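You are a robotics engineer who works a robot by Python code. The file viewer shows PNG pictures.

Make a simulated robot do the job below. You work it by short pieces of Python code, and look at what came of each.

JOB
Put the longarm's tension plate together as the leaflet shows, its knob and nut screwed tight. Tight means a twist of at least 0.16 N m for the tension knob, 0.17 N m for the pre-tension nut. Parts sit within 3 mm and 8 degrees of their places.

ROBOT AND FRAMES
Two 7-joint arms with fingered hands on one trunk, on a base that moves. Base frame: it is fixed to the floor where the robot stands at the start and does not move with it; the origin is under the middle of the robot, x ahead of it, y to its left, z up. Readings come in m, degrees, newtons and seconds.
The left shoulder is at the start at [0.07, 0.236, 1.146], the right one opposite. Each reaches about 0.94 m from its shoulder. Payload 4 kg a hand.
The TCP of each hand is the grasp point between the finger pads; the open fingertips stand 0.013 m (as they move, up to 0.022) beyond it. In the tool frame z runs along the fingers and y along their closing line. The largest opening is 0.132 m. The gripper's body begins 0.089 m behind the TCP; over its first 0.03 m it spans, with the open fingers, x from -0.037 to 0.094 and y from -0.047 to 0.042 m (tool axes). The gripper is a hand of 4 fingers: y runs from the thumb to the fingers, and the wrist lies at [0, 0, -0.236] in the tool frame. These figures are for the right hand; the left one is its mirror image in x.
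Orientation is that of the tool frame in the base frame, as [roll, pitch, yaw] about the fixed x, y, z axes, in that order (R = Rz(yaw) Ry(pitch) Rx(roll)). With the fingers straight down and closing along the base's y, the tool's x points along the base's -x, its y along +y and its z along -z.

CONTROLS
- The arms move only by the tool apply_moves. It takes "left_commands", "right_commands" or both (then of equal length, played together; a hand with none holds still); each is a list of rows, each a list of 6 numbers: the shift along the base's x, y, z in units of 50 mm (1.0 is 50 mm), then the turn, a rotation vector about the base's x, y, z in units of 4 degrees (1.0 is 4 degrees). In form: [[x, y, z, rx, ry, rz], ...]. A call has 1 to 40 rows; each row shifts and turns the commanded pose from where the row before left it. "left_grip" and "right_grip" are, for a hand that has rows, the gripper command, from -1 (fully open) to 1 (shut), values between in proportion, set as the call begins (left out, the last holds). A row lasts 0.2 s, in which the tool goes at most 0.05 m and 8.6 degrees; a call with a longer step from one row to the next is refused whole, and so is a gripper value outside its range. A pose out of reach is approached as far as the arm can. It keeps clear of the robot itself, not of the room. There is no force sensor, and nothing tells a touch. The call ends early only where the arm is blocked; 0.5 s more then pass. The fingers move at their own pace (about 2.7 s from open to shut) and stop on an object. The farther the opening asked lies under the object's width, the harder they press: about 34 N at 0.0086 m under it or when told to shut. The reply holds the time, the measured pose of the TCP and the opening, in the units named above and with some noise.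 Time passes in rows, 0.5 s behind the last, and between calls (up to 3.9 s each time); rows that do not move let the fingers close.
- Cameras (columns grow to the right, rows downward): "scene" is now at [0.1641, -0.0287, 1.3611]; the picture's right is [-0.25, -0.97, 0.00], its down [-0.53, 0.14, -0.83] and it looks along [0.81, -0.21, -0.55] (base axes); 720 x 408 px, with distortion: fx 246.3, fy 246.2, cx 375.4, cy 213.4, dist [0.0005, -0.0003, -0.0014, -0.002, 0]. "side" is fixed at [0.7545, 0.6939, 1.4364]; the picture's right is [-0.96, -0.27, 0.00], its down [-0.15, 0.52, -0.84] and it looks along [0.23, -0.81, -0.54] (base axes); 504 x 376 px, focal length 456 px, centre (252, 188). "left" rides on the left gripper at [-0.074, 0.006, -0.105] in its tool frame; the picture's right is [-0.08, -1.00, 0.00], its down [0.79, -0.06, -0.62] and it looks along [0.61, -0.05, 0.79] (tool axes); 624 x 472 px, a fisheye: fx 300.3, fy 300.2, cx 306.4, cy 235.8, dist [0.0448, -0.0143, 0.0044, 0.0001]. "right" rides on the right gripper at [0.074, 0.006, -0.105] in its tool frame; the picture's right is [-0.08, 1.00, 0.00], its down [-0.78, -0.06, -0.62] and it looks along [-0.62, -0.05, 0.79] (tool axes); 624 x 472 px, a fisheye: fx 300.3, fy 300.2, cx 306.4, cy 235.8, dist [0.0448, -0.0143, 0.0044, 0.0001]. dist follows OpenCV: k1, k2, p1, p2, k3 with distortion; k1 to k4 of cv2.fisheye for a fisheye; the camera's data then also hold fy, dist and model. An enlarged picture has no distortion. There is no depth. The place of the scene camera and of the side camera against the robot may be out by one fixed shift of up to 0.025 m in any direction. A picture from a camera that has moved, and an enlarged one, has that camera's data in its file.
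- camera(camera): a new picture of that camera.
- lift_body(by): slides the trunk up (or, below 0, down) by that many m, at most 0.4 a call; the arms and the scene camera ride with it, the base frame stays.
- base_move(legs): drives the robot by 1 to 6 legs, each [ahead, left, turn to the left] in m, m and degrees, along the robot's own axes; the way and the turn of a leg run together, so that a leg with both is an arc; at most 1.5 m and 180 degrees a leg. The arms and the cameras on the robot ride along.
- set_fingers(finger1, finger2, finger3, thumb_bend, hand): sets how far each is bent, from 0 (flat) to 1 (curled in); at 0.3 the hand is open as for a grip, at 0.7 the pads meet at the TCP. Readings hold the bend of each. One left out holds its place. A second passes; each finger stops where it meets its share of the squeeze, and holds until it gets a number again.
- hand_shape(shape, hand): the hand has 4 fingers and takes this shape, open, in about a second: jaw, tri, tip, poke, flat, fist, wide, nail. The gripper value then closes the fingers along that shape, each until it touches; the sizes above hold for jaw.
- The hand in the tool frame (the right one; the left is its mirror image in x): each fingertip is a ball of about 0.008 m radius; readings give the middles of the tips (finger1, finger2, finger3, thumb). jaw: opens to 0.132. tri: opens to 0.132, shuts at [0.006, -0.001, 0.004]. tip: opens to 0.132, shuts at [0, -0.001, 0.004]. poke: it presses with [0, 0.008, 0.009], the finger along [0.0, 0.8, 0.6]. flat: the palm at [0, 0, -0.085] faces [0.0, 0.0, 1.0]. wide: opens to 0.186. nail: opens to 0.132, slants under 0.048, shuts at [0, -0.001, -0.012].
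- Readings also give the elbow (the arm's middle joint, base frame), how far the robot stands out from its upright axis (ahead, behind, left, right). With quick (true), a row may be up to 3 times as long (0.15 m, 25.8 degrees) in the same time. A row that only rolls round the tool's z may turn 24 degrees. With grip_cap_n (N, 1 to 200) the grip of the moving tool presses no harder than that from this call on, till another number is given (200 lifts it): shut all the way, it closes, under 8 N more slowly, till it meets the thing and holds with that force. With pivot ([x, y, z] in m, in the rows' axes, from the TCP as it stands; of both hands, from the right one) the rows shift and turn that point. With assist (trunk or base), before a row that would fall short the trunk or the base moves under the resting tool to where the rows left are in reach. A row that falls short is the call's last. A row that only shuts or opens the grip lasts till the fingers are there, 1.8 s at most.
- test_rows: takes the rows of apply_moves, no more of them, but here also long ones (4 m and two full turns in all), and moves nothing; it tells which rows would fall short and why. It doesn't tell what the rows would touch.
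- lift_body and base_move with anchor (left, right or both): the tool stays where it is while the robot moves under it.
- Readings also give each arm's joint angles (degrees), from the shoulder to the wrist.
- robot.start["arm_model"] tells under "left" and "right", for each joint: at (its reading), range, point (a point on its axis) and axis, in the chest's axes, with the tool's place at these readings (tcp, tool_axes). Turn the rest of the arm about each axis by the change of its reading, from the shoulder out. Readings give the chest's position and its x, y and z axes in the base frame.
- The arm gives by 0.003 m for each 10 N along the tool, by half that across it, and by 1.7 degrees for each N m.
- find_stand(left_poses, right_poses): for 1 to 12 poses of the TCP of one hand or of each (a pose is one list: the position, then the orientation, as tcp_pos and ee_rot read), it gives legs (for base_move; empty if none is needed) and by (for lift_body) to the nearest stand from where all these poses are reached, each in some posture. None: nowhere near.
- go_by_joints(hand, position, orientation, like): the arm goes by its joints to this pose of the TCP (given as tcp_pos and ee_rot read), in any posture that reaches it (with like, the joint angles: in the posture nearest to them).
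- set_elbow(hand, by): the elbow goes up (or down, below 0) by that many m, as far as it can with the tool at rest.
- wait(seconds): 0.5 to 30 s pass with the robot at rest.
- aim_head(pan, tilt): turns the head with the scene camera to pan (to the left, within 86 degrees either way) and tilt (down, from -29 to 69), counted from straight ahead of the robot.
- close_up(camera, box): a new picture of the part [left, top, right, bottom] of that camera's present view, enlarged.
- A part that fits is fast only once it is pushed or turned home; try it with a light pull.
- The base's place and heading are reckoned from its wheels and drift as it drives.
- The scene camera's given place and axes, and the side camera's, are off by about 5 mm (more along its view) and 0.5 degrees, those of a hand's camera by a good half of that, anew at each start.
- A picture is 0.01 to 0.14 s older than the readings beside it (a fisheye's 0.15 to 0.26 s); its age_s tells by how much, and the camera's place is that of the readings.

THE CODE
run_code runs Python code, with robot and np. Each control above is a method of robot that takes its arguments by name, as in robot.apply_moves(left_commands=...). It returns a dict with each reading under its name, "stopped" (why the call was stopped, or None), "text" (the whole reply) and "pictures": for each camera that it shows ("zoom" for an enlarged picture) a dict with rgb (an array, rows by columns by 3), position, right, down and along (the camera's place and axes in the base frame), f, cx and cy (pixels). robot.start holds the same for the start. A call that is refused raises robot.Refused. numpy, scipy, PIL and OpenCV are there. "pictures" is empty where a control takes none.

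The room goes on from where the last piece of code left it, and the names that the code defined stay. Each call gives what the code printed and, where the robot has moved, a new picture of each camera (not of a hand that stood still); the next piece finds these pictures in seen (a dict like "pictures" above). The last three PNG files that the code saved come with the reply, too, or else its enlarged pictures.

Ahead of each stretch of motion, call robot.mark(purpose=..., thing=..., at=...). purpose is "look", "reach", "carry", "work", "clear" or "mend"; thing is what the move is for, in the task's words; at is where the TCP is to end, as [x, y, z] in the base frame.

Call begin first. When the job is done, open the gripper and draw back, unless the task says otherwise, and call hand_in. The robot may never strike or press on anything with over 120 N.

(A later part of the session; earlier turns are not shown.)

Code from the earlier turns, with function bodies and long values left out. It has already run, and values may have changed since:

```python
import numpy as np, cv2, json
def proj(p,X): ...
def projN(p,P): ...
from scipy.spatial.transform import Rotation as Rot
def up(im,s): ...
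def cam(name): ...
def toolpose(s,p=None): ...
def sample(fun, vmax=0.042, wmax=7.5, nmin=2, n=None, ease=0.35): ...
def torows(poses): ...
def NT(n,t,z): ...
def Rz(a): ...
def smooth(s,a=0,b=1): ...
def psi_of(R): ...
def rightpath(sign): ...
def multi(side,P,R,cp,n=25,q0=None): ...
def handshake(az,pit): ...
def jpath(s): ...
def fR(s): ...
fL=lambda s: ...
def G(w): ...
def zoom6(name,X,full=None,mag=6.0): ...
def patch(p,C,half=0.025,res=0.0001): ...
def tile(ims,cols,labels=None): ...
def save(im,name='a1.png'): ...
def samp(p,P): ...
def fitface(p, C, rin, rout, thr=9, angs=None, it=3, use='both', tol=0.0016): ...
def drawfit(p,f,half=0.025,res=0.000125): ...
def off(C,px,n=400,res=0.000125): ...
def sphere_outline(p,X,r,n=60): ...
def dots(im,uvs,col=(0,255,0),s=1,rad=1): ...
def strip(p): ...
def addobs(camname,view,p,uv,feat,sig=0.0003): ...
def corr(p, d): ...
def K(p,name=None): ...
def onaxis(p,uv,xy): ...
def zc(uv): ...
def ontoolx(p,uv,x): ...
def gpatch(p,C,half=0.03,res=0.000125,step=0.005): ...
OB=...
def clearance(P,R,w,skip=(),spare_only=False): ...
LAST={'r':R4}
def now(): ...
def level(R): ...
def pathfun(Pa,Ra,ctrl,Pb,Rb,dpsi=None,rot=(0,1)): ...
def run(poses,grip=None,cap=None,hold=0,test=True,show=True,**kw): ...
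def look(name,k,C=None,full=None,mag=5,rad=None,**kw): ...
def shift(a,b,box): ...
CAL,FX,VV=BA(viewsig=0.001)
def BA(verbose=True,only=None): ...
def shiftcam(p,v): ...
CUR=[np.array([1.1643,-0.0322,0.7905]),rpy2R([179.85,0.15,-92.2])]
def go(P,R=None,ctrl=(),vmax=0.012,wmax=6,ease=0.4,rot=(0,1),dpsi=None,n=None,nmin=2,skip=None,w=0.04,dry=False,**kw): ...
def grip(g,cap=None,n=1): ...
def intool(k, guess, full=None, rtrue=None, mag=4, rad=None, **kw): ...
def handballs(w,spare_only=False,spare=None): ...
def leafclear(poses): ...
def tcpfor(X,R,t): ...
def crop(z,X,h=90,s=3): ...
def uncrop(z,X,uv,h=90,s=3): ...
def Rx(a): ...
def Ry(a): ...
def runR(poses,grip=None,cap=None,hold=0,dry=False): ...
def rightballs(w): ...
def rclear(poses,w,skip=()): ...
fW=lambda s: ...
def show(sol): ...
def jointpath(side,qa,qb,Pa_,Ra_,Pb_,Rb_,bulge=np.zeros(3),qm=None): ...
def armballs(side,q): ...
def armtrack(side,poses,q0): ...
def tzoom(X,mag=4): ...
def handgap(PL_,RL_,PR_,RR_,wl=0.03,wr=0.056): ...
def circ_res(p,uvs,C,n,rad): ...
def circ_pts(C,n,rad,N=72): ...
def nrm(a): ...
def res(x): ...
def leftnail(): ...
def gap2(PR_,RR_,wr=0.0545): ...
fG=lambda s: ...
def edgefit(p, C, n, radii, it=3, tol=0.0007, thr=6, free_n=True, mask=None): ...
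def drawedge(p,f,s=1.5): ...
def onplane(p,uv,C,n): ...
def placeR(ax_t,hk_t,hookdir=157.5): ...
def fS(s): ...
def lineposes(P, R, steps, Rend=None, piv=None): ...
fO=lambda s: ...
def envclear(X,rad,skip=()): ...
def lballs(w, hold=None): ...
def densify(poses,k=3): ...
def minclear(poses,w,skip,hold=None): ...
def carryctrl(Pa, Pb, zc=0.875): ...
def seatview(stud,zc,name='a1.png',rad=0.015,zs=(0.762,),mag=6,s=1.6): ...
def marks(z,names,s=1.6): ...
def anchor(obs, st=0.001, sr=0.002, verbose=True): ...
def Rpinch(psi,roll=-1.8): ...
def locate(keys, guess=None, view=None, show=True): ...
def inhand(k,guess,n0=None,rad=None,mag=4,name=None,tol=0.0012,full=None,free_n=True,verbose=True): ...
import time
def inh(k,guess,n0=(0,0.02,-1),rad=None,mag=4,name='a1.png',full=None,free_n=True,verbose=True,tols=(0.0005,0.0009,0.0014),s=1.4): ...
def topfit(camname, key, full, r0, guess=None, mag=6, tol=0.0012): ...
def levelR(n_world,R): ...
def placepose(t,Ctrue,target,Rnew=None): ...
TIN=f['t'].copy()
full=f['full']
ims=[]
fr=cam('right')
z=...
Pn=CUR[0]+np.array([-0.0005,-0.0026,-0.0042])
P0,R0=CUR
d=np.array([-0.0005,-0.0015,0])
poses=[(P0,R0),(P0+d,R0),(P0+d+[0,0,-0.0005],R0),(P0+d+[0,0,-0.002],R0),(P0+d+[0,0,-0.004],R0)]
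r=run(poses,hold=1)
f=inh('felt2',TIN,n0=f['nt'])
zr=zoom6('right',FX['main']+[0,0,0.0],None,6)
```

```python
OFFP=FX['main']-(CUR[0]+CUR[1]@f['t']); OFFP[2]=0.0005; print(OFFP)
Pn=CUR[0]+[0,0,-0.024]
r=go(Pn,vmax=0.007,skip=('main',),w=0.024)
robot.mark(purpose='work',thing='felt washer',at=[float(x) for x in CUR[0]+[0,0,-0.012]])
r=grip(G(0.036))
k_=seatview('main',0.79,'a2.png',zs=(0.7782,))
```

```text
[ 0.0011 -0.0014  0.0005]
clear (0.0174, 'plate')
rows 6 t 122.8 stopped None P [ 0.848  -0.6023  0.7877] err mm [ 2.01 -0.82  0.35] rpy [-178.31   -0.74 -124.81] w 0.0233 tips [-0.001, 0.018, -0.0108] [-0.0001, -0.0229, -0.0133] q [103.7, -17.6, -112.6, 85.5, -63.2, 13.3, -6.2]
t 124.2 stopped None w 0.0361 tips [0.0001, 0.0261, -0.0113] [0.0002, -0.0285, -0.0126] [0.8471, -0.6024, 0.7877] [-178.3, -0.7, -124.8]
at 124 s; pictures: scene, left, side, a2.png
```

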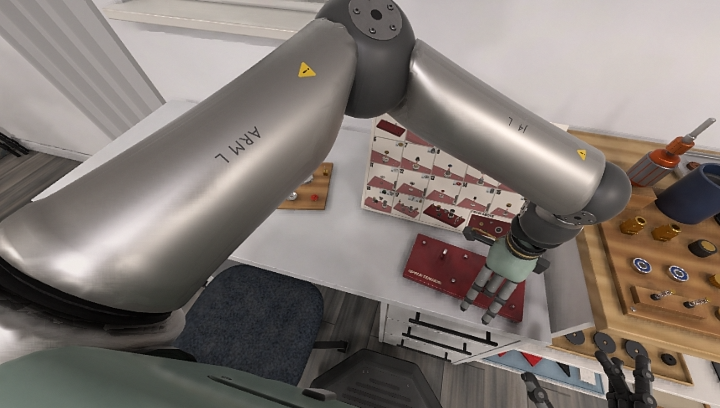

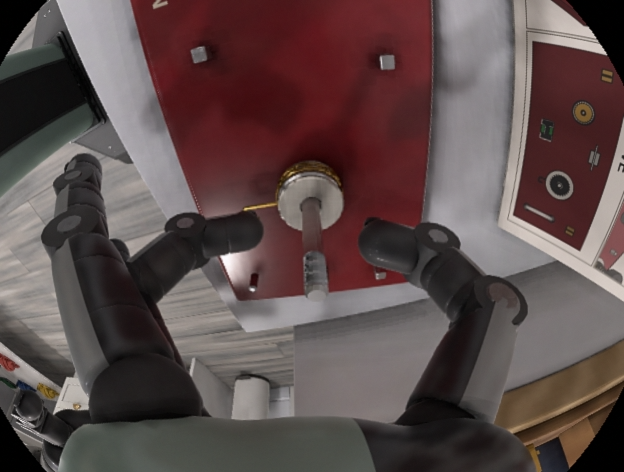

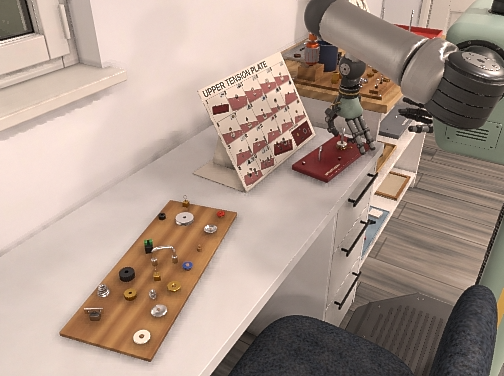

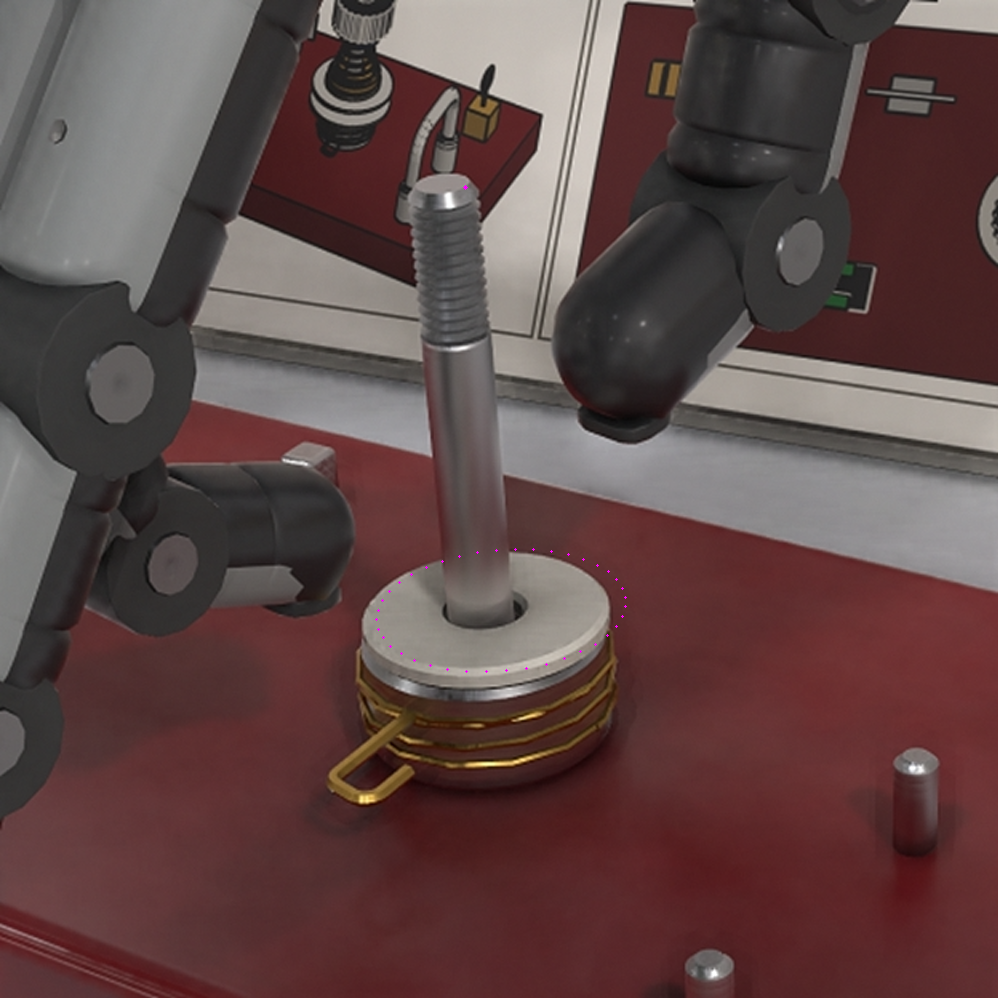

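```python
OB['main']=[(FX['main'][0],FX['main'][1],0.004,0.8295),(FX['main'][0],FX['main'][1],0.016,0.7782),(0.822,-0.595,0.007,0.774)]
def scanpsi(k,X,w,tz,roll=-3.0,skip=(),rng=range(145,495,5)):
    out=[]
    for psi in rng:
        R=Rpinch(psi,roll); P=tcpfor(X,R,[0,-0.001,tz]); B=lballs(w)
        c=envclear(P+B[:,:3]@R.T,B[:,3],(k,'pin_'+k,'board','desk')+tuple(skip)); out.append((psi,c))
    print(k,' '.join(f"{p}:{c[0]*1e3:.0f}" for p,c in out if c[0]>0.002))
scanpsi('wheel',FX['wheel'],0.047,-0.0135)
z=zoom6('side',FX['wheel'],None,6); a=crop(z,FX['wheel'],75,5)
z=zoom6('scene',FX['wheel'],None,6); b=crop(z,FX['wheel'],75,5)
save(tile([a,b],2),'a1.png')
```

```text
wheel 160:8 165:8 325:2 330:9 335:14 340:9 345:4 415:4 420:4 425:2 480:4 485:8 490:13
at 124 s; pictures: a1.png
```

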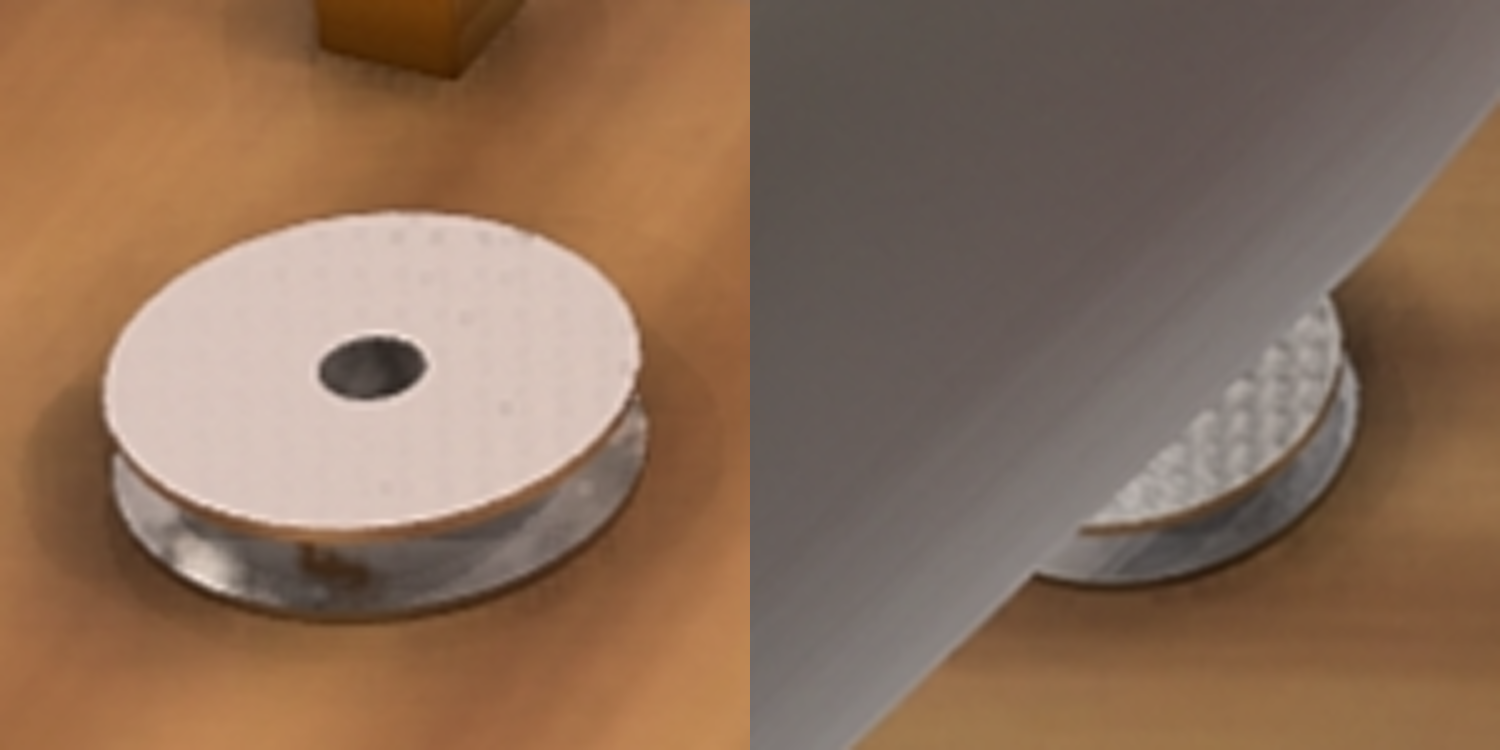

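```python
OFFB=np.array([0.0005,-0.0016,0.0])
Rw=Rpinch(335,-2.5); Pg=tcpfor(FX['wheel'],Rw,[0,-0.0012,-0.0135])-OFFB; Ph=Pg+[0,0,0.021]
ctrl=carryctrl(Ph,CUR[0])[::-1]; ctrl=[np.r_[CUR[0][:2],0.86]]+ctrl
poses=go(Ph,Rw,ctrl=ctrl,vmax=0.046,wmax=8,ease=0.3,rot=(0.2,0.9),dpsi=100,dry=True,skip=(),w=0.047)
print([np.round(p[0],3).tolist() for p in poses])
print(minclear([(Pg,Rw),(Ph,Rw)],0.047,('wheel','board','desk','plate')))
```

```text
clear (0.0091, 'wheel')
21 every row is in reach
[[0.846, -0.601, 0.787], [0.846, -0.601, 0.801], [0.846, -0.601, 0.827], [0.854, -0.588, 0.858], [0.864, -0.57, 0.867], [0.875, -0.552, 0.873], [0.887, -0.532, 0.876], [0.901, -0.51, 0.879], [0.916, -0.486, 0.881], [0.933, -0.46, 0.883], [0.951, -0.432, 0.883], [0.972, -0.4, 0.883], [0.996, -0.366, 0.881], [1.021, -0.33, 0.879], [1.046, -0.294, 0.874], [1.071, -0.259, 0.868], [1.097, -0.225, 0.859], [1.123, -0.191, 0.847], [1.147, -0.16, 0.829], [1.166, -0.137, 0.804], [1.173, -0.128, 0.78], [1.174, -0.127, 0.767]]
(0.0165, 'red')
at 124 s; pictures: scene, side
```

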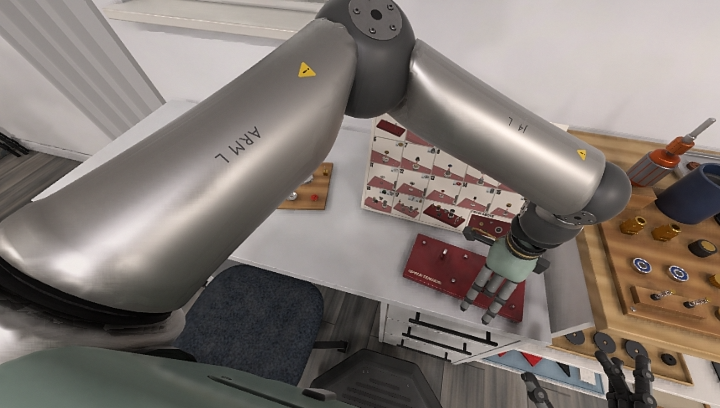

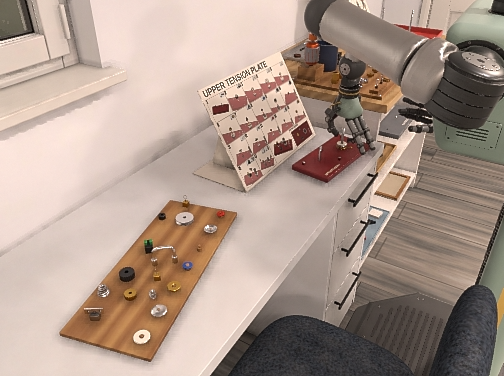

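```python
robot.mark(purpose='reach',thing='tension wheel',at=[float(x) for x in Pg])
r=go(Ph,Rw,ctrl=ctrl,vmax=0.046,wmax=8,ease=0.3,rot=(0.2,0.9),dpsi=100,grip=G(0.047),hold=2)
f=inh('wheel',[0,-0.001,0.0075],rad=(0.0044,0.0218))
print(r['left_fingertips'])
```

```text
rows 23 t 129.5 stopped None P [ 1.1751 -0.1293  0.7692] err mm [ 0.76 -2.38  2.06] rpy [177.52   0.38 -25.13] w 0.0475 tips [0.0002, 0.0314, -0.0107] [0.0003, -0.0333, -0.0116] q [99.9, 40.6, -123.0, 70.4, -66.5, 18.1, 20.3]
wheel in tool [ 0.0136 -0.002   0.0263] tilt deg (x,y) [0.8 0.1] world n [2.1 1.6] inl 0.37 169
[[-0.0232, 0.1025, -0.0117], [0.0002, 0.0314, -0.0107], [0.0228, 0.1025, -0.0123], [0.0003, -0.0333, -0.0116]]
at 130 s; pictures: scene, right, left, side, a1.png
```

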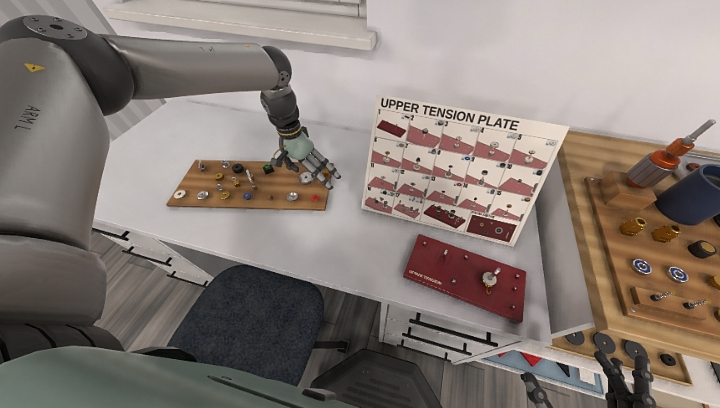

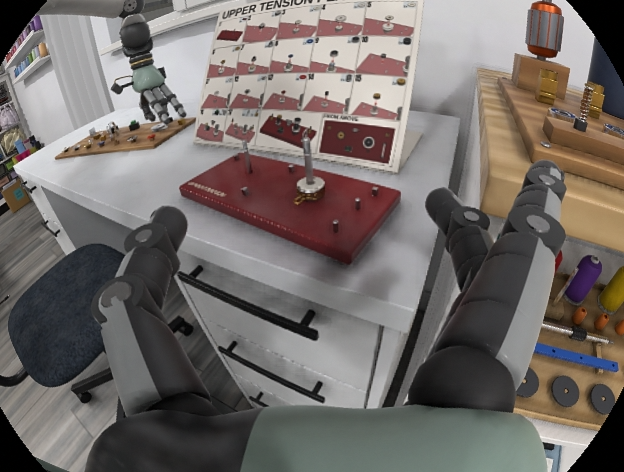

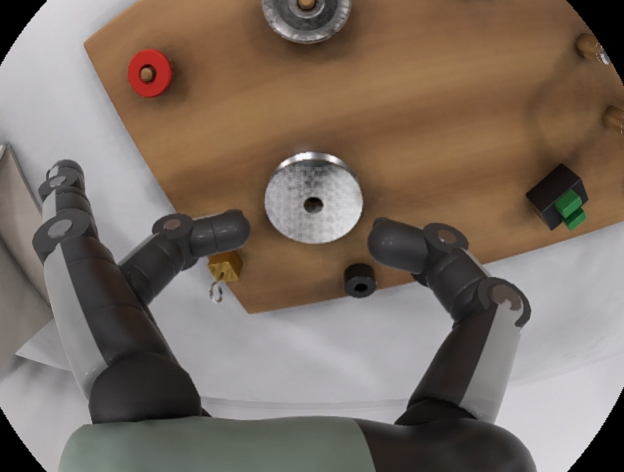

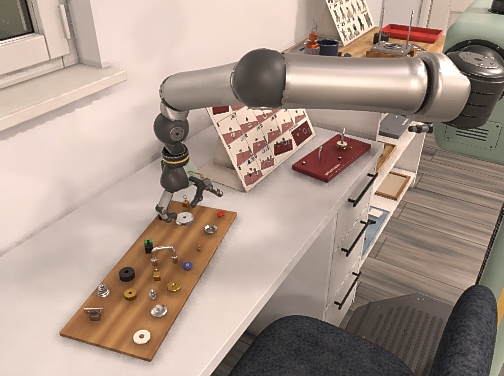

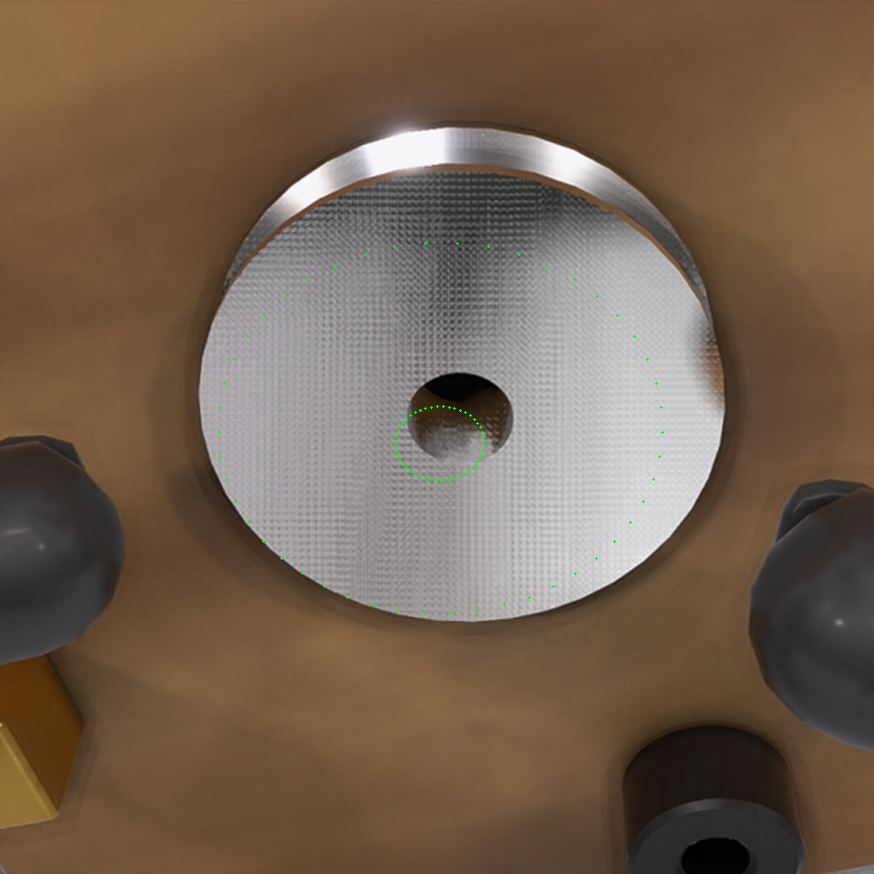

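```python
from scipy.optimize import minimize
from scipy.ndimage import map_coordinates
def circsearch(kz,X,n,radii,span=0.004,dspan=0.004,free_n=False,mask=None,N=90):
    im=kz['rgb'].astype(np.float32); n=np.array(n,float); n/=np.linalg.norm(n)
    a=np.cross(n,[0.9,0.1,0.3]); a/=np.linalg.norm(a); b=np.cross(n,a); th=np.linspace(0,2*np.pi,N,endpoint=False)
    d=X-kz['position']; d/=np.linalg.norm(d); e1=np.cross(d,[0.2,0.9,0.1]); e1/=np.linalg.norm(e1); e2=np.cross(d,e1)
    def grads(sg):
        g=cv2.GaussianBlur(im,(0,0),sg); return cv2.Sobel(g,cv2.CV_32F,1,0)*sg/8*2.5,cv2.Sobel(g,cv2.CV_32F,0,1)*sg/8*2.5
    def pts(x):
        C=X+x[0]*1e-3*e1+x[1]*1e-3*e2+x[2]*1e-3*d
        nn=n+(np.radians(x[3])*a+np.radians(x[4])*b if len(x)>3 else 0); nn=nn/np.linalg.norm(nn)
        aa=a-nn*(a@nn); aa/=np.linalg.norm(aa); bb=np.cross(nn,aa); return C,nn,np.cos(th)[:,None]*aa+np.sin(th)[:,None]*bb
    def score(x,G_):
        C,nn,D=pts(x); s=0
        for rr,dz,wt in radii:
            uv,_=projN(kz,C+dz*nn+rr*D); t=np.roll(uv,-1,0)-np.roll(uv,1,0); t/=np.linalg.norm(t,axis=1)[:,None]
            mx=(uv[:,0]-0.5).astype(np.float32)[None]; my=(uv[:,1]-0.5).astype(np.float32)[None]
            gx=np.stack([map_coordinates(G_[0][...,c],[my[0],mx[0]],order=1) for c in range(3)],1); gy=np.stack([map_coordinates(G_[1][...,c],[my[0],mx[0]],order=1) for c in range(3)],1)
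            v=np.linalg.norm(gx*t[:,1:2]-gy*t[:,0:1],axis=1); s+=wt*np.mean(v/(v+25))
        return s
    G1=grads(3.0); best=(-1,None); st=0.6
    g=np.arange(-span*1e3,span*1e3+0.01,st)
    c=[(score([u,v,0],G1),u,v) for u in g for v in g]; c.sort(reverse=True)
    G2=grads(1.1); res=[]
    for _,u,v in c[:4]:
        for dd in (-dspan*500,dspan*500):
            x=np.array([u,v,dd]+([0,0] if free_n else []),float); k=len(x)
            for G_,h in ((G1,0.5),(G2,0.12)):
                S=np.vstack([x,x+np.diag(np.array([1,1,3,4,4][:k])*h)])
                x=minimize(lambda x:-score(x,G_)+max(abs(x[2])-dspan*1e3,0),x,method='Nelder-Mead',options=dict(initial_simplex=S,xatol=0.01,fatol=1e-4,maxfev=300)).x
            res.append((score(x,G2),x))
    s,x=max(res,key=lambda r:r[0]); C,nn,_=pts(x)
    return dict(C=C,n=nn,score=s,rings=radii)
def drawrings(kz,f,s=1.4):
    im=up(kz['rgb'],s)
    for rr,dz,_ in f['rings']: dots(im,[proj(kz,X) for X in circ_pts(f['C']+dz*f['n'],f['n'],rr,48)],s=s)
    return im
RINGS={'wheel':[(0.0218,0,1),(0.0044,0,0.6)],'felt1':[(0.01437,0,1),(0.0052,0,0.7)],'felt2':[(0.01437,0,1),(0.0052,0,0.7)],'gold':[(0.0134,0,1),(0.0052,0,0.7)],'blue':[(0.0104,0,1),(0.0051,0,0.7)],'red':[(0.0093,0,1),(0.004,0,0.7)]}
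def inh2(k,guess,n0=None,free_n=False,mag=4,name='a1.png',full=None,span=0.003,dspan=0.003,s=1.4):
    full=full or cam('left'); Pt,Rt=toolpose('left',full); X=Pt+Rt@np.array(guess,float)
    z=zoom6('left',X,full,mag); kz=K(z); n=np.array([0,0,1.]) if n0 is None else Rt@np.array(n0,float)
    f=circsearch(kz,X,n,RINGS[k],span,dspan,free_n)
    f['t']=Rt.T@(f['C']-Pt); f['nt']=Rt.T@f['n']; f['kz']=kz; f['full']=full; f['P']=Pt; f['R']=Rt
    print(k,'in tool',f['t'],'tilt deg (x,y)',np.degrees(f['nt'][:2]).round(1),'world n',np.degrees(f['n'][:2]).round(1),'C',f['C'],'score',round(f['score'],2))
    if name: save(drawrings(kz,f,s),name)
    return f
t0=time.time(); f=inh2('wheel',[0,-0.002,0.0085]); print(time.time()-t0)
```

```text
wheel in tool [-0.0013 -0.0022  0.0076] tilt deg (x,y) [-0.4  2.5] world n [0. 0.] C [ 1.1747 -0.127   0.7615] score 1.24
3.462632179260254
at 130 s; pictures: a1.png
```

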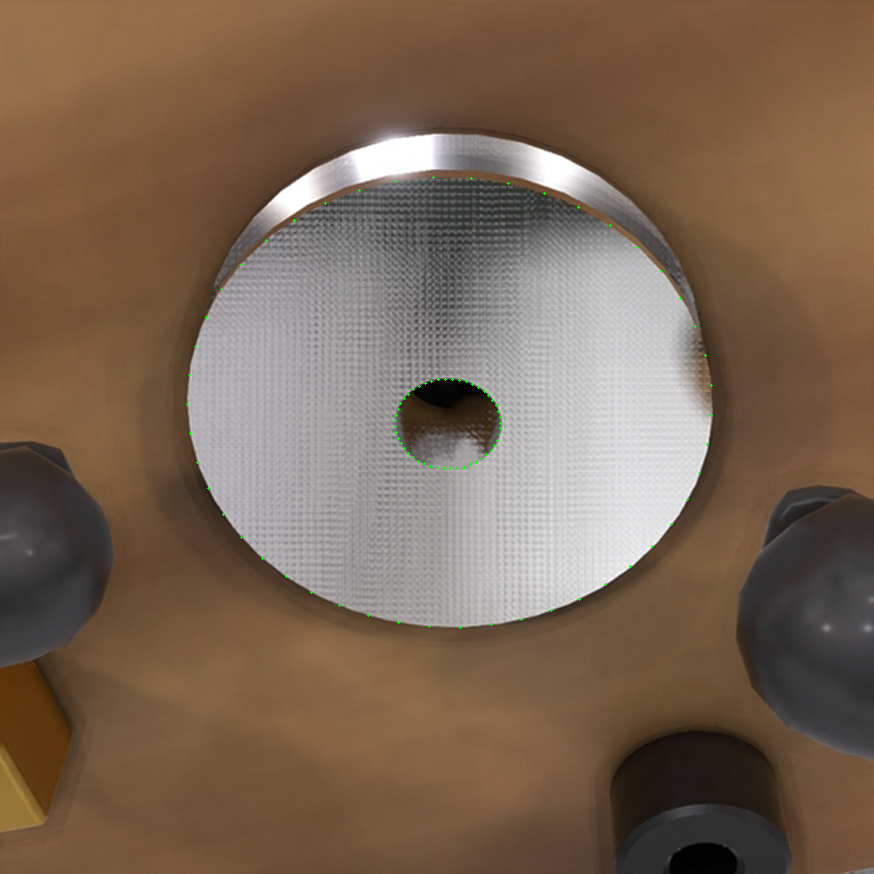

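```python
def graspP(f,t,Rn):
    return CUR[0]+f['R']@f['t']-Rn@np.array(t,float)
Rn=Rpinch(335,0.0); Pn=graspP(f,[0,-0.0008,-0.0134],Rn); print(Pn,Pn-CUR[0])
r=go(Pn,Rn,ctrl=[np.r_[Pn[:2],CUR[0][2]-0.002],np.r_[Pn[:2],CUR[0][2]-0.008]],vmax=0.006,wmax=2,rot=(0,0.5),hold=2)
f=inh2('wheel',[0,-0.001,-0.013])
z=zoom6('side',FX['wheel'],None,6); save(up(z['rgb'],2.0),'a2.png')
```

```text
[ 1.1736 -0.1254  0.7461] [-0.0007  0.0015 -0.0211]
rows 8 t 131.2 stopped None P [ 1.1746 -0.1275  0.7473] err mm [ 1.01 -2.12  1.2 ] rpy [179.99   0.1  -25.11] w 0.0475 tips [0.0002, 0.0314, -0.0107] [0.0003, -0.0333, -0.0116] q [97.7, 39.9, -123.3, 70.7, -64.9, 14.5, 21.6]
wheel in tool [-0.001  -0.0012 -0.0143] tilt deg (x,y) [-0.1  0. ] world n [0. 0.] C [ 1.1742 -0.1261  0.7616] score 1.28
at 131 s; pictures: scene, left, side, a1.png, a2.png
```

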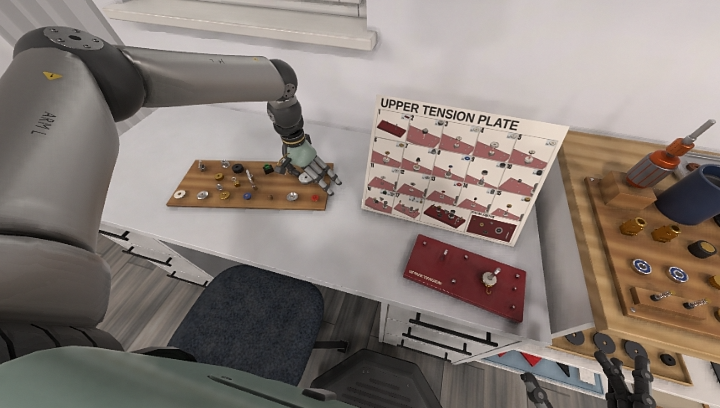

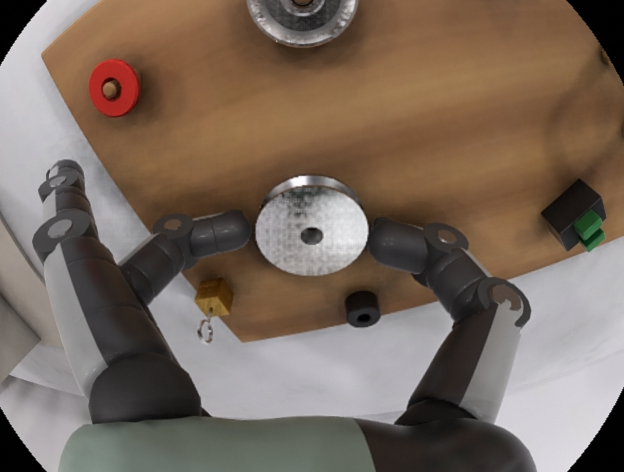

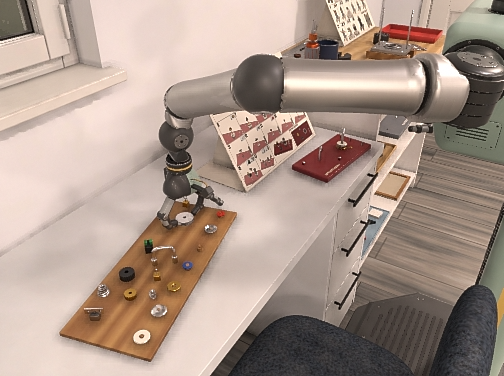

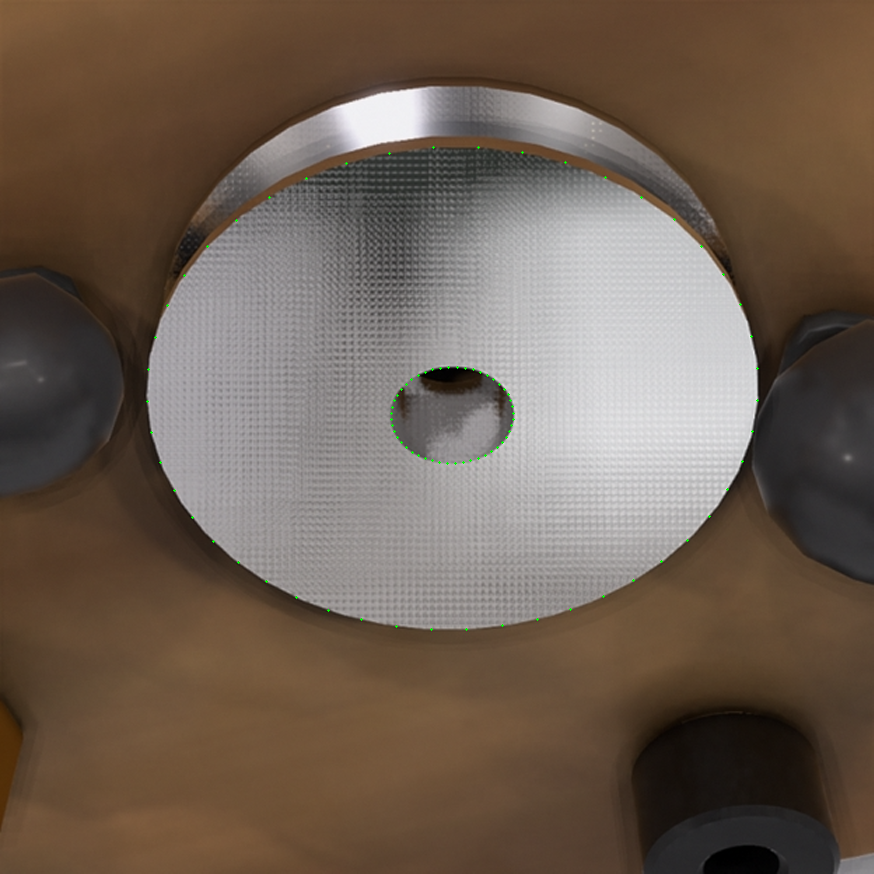

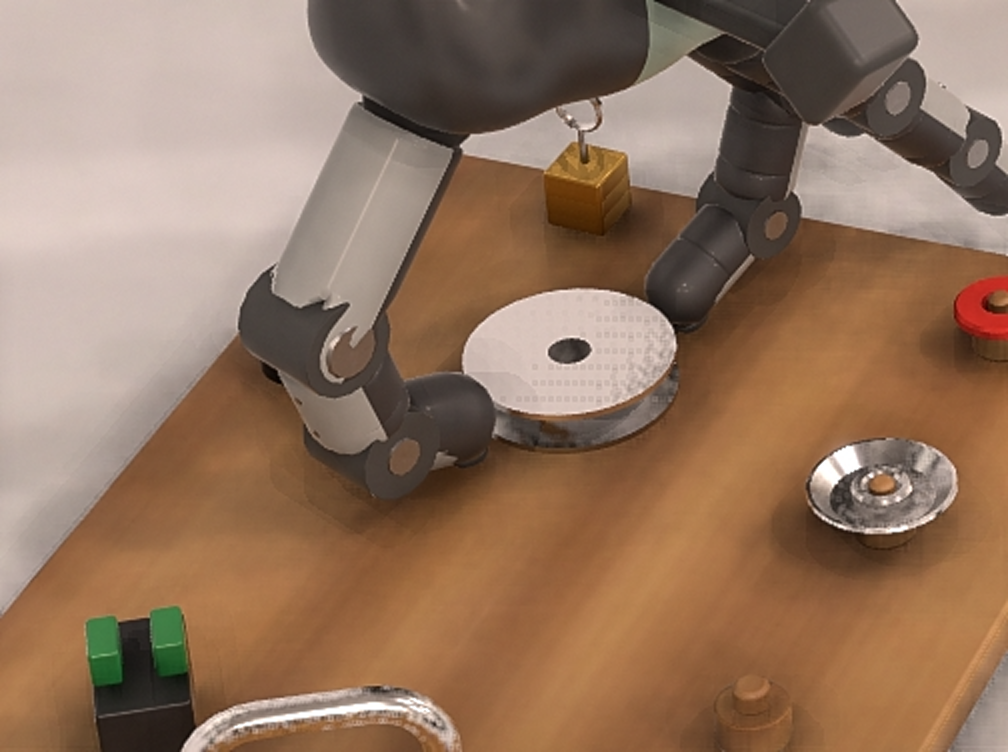

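```python
RINGS['wheel']=[(0.02195,0,1),(0.0044,0,0.6)]
r=grip(1.0,cap=8,n=2)
f=inh2('wheel',[0,-0.0015,-0.014],free_n=True,name=None,span=0.002)
robot.mark(purpose='carry',thing='tension wheel',at=[0.8465,-0.6015,0.792])
r=go(CUR[0]+[0,0,0.005],nmin=2,hold=1)
print(r['left_fingertips'])
f=inh2('wheel',f['t'],n0=f['nt'],free_n=True,span=0.002)
z=zoom6('side',FX['wheel'],None,6); save(up(z['rgb'],2.0),'a2.png')
```

```text
t 132.7 stopped None w 0.0382 tips [0.0003, 0.0275, -0.0105] [0.0004, -0.0289, -0.0127] [1.1758, -0.1285, 0.7482] [179.9, 0.2, -25.0]
wheel in tool [-0.0004 -0.0008 -0.0143] tilt deg (x,y) [-0.3 -0.2] world n [-0.1  0.3] C [ 1.175  -0.1271  0.7616] score 1.16
rows 3 t 133.6 stopped None P [ 1.1751 -0.1278  0.7521] err mm [ 1.56 -2.42  1.05] rpy [179.78   0.12 -25.01] w 0.0382 tips [0.0003, 0.0275, -0.0105] [0.0004, -0.0289, -0.0127] q [98.1, 40.0, -123.1, 70.6, -65.4, 15.0, 21.5]
[[-0.0227, 0.0902, -0.0033], [0.0003, 0.0275, -0.0105], [0.0228, 0.079, 0.0029], [0.0004, -0.0289, -0.0127]]
wheel in tool [-0.0006 -0.0008 -0.0145] tilt deg (x,y) [-0. -0.] world n [0.2 0.2] C [ 1.175  -0.1268  0.7666] score 1.15
at 134 s; pictures: scene, left, side, a1.png, a2.png
```

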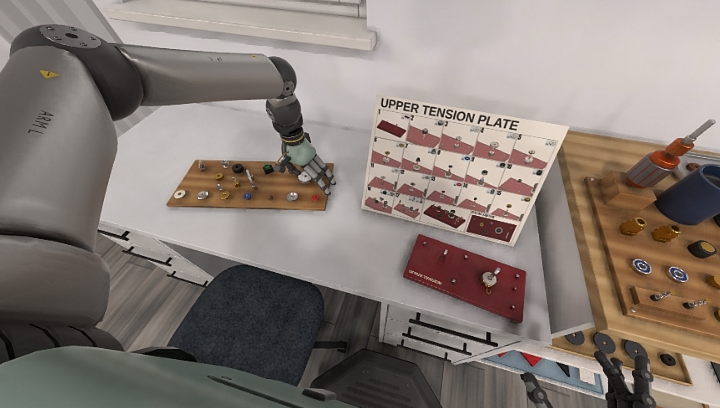

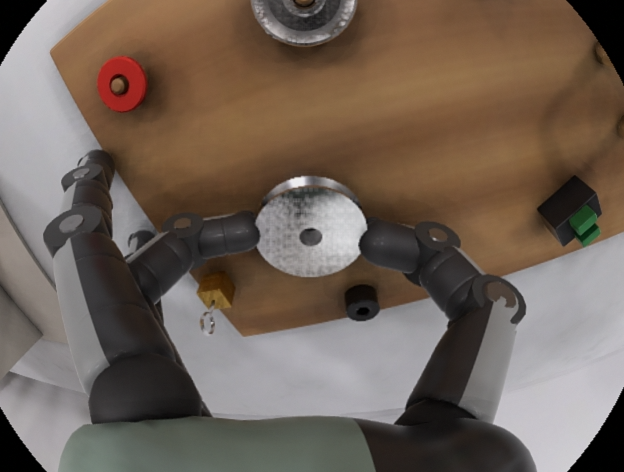

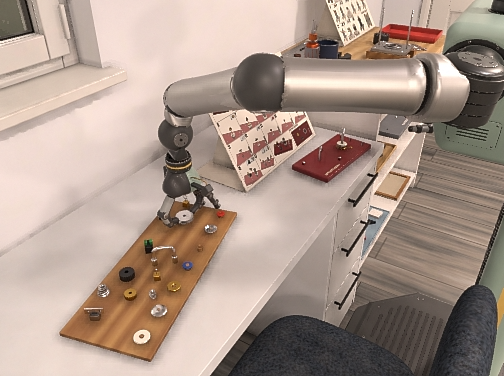

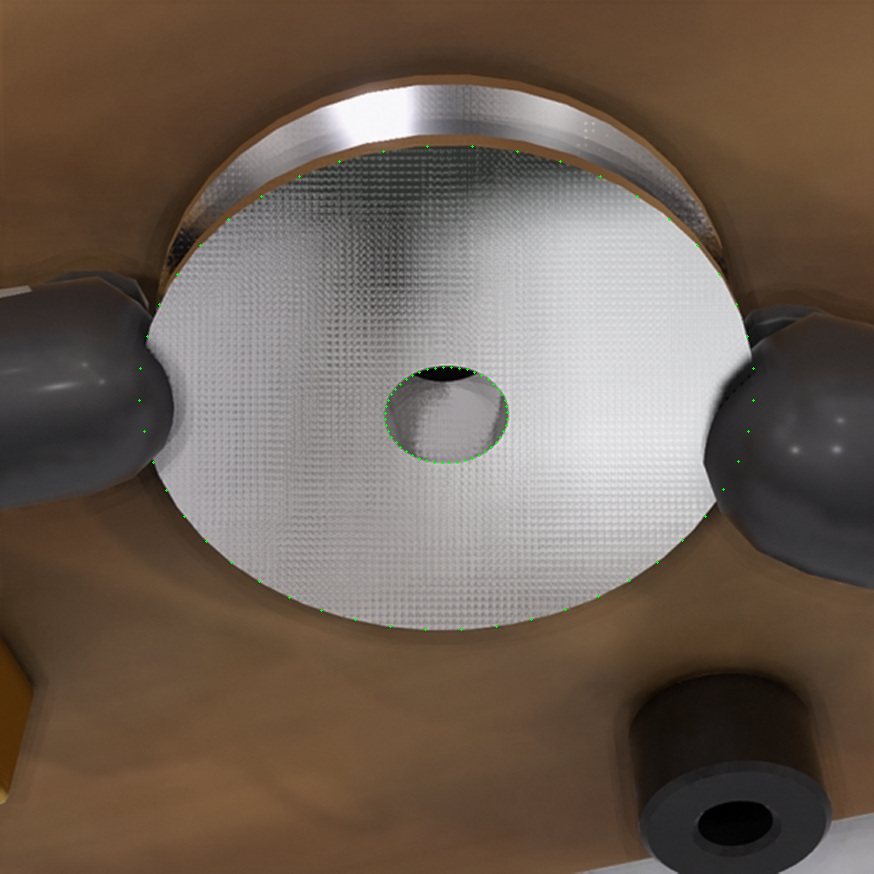

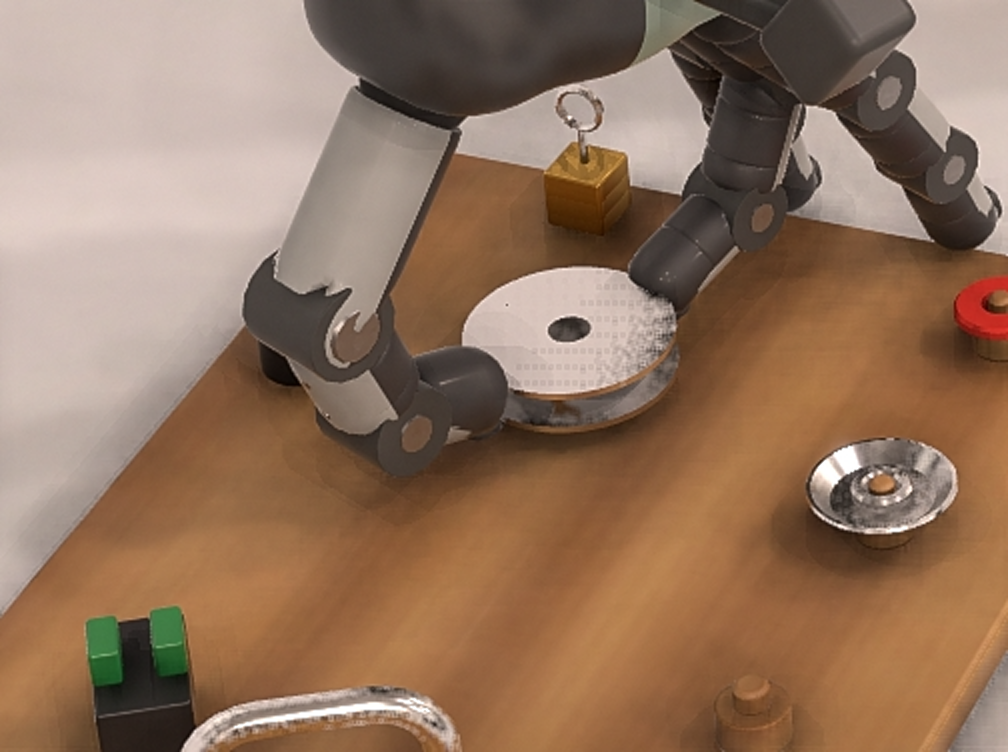

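```python
from scipy import ndimage
def pegfit(k,full,camname='left',guess=None):
    X=FX[k] if guess is None else guess
    z=zoom6(camname,X,full,6); kz=K(z); res=0.00005; im=patch(kz,X,0.010,res); n=im.shape[0]; c=(n-1)/2
    I=im.astype(np.float32); g=cv2.GaussianBlur(np.clip(I[...,1]/(I[...,0]+8),0.35,0.8)*np.clip((I[...,1]-35)/30,0,1),(0,0),1)
    yy,xx=np.mgrid[-90:91,-90:91]*res; a=np.radians(PLANG); u=-yy*np.cos(a)-xx*np.sin(a); v=yy*np.sin(a)-xx*np.cos(a); m=np.maximum(abs(u),abs(v))
    ker=np.where(m<0.0028,1.0,np.where(m<0.0040,-1.0,0)).astype(np.float32); ker[ker>0]/=(ker>0).sum(); ker[ker<0]/=(ker<0).sum()
    s=cv2.filter2D(g,-1,ker); sub=s[90:-90,90:-90]; w=np.clip(sub-(sub.max()-0.02),0,None); i,j=ndimage.center_of_mass(w); i+=90; j+=90
    C=np.array([X[0]-(i-c)*res,X[1]-(j-c)*res,X[2]]); vis=im.copy()
    for uu,vv in ((1,1),(1,-1),(-1,-1),(-1,1),(0,0)):
        dx=0.003*(uu*np.cos(a)-vv*np.sin(a)); dy=0.003*(uu*np.sin(a)+vv*np.cos(a)); cv2.circle(vis,(int(j-dy/res),int(i-dx/res)),3,(0,255,0),-1)
    return dict(C=C,uv=proj(kz,C),kz=kz,vis=vis,s=float(sub.max()))
PLANG=-22.5
def platefix(full,keys=('pegF','pegB'),extra=(),name='a3.png'):
    ob=[]; ims=[]
    for k in keys:
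        p=pegfit(k,full); ims.append(p['vis'])
        if p['s']>0.3: ob.append((p['kz'],p['uv'],FX[k],0.00015))
        else: print('poor',k,p['s'])
    v=anchor(ob+list(extra),st=0.002,sr=0.0015)
    if name: save(tile(ims,len(ims)),name)
    return v
def truept(f,v):
    o=np.array(f['kz']['position']); return o+v[:3]+Rot.from_rotvec(v[3:]).as_matrix()@(f['C']-o)
def rview(X,name='a2.png',mag=6,s=1.5):
    z=zoom6('right',X,None,mag); save(up(z['rgb'],s),name); return z
def carrypath(Pe,Rn,dpsi=None,slow=(0.005,0.003,0.0015),zc=0.875,vmax=0.045,wmax=7.5,rot=(0.12,0.85)):
    Ph=Pe+[0,0,sum(slow)]
    poses=sample(pathfun(CUR[0],CUR[1],carryctrl(CUR[0],Ph,zc),Ph,Rn,dpsi=dpsi,rot=rot),vmax=vmax,wmax=wmax,ease=0.25)
    for d in slow: poses.append((poses[-1][0]-[0,0,d],Rn))
    return poses
def runp(poses,**kw):
    r=run(poses,**kw)
    if r is not None: CUR[0],CUR[1]=poses[-1][0].copy(),poses[-1][1]
    return r
del OB['wheel']; TIN=f['t'].copy()
Rh=Rpinch(240,0.0); Pe=tcpfor(FX['main']+[0,0,0.015],Rh,TIN)-OFFP
poses=carrypath(Pe,Rh,dpsi=-95); c=minclear(poses[2:],0.038,()); print(len(poses),c,[np.round(p[0],3).tolist() for p in poses[-9:]])
if c[0]>0.003:
    r=runp(poses,hold=1)
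    f=inh2('wheel',TIN,n0=f['nt'],free_n=True,span=0.002)
    v=platefix(f['full']); Ct=truept(f,v); print('off mm',((Ct-FX['main'])*1e3).round(2))
    rview(FX['main'])
```

```text
24 (0.0148, 'main') [[0.896, -0.519, 0.88], [0.881, -0.543, 0.877], [0.867, -0.568, 0.872], [0.855, -0.588, 0.864], [0.847, -0.602, 0.85], [0.846, -0.603, 0.839], [0.846, -0.603, 0.834], [0.846, -0.603, 0.831], [0.846, -0.603, 0.829]]
rows 24 t 139.1 stopped None P [ 0.8479 -0.605   0.83  ] err mm [ 1.45 -1.93  0.57] rpy [-179.93    0.06 -119.71] w 0.0384 tips [0.0003, 0.0275, -0.0105] [0.0004, -0.0289, -0.0127] q [112.2, -18.9, -113.5, 85.8, -60.4, 22.8, 1.1]
wheel in tool [-0.0002 -0.0008 -0.0144] tilt deg (x,y) [-0.2  0.1] world n [-0.1  0.2] C [ 0.8487 -0.6052  0.8444] score 0.92
anchor [-0.35 -2.17 -0.51] [-0.01  0.    0.02] res [0.3 0.3]
off mm [-0.19 -3.12 14.46]
at 139 s; pictures: scene, right, left, side, a1.png, a3.png, a2.png
```

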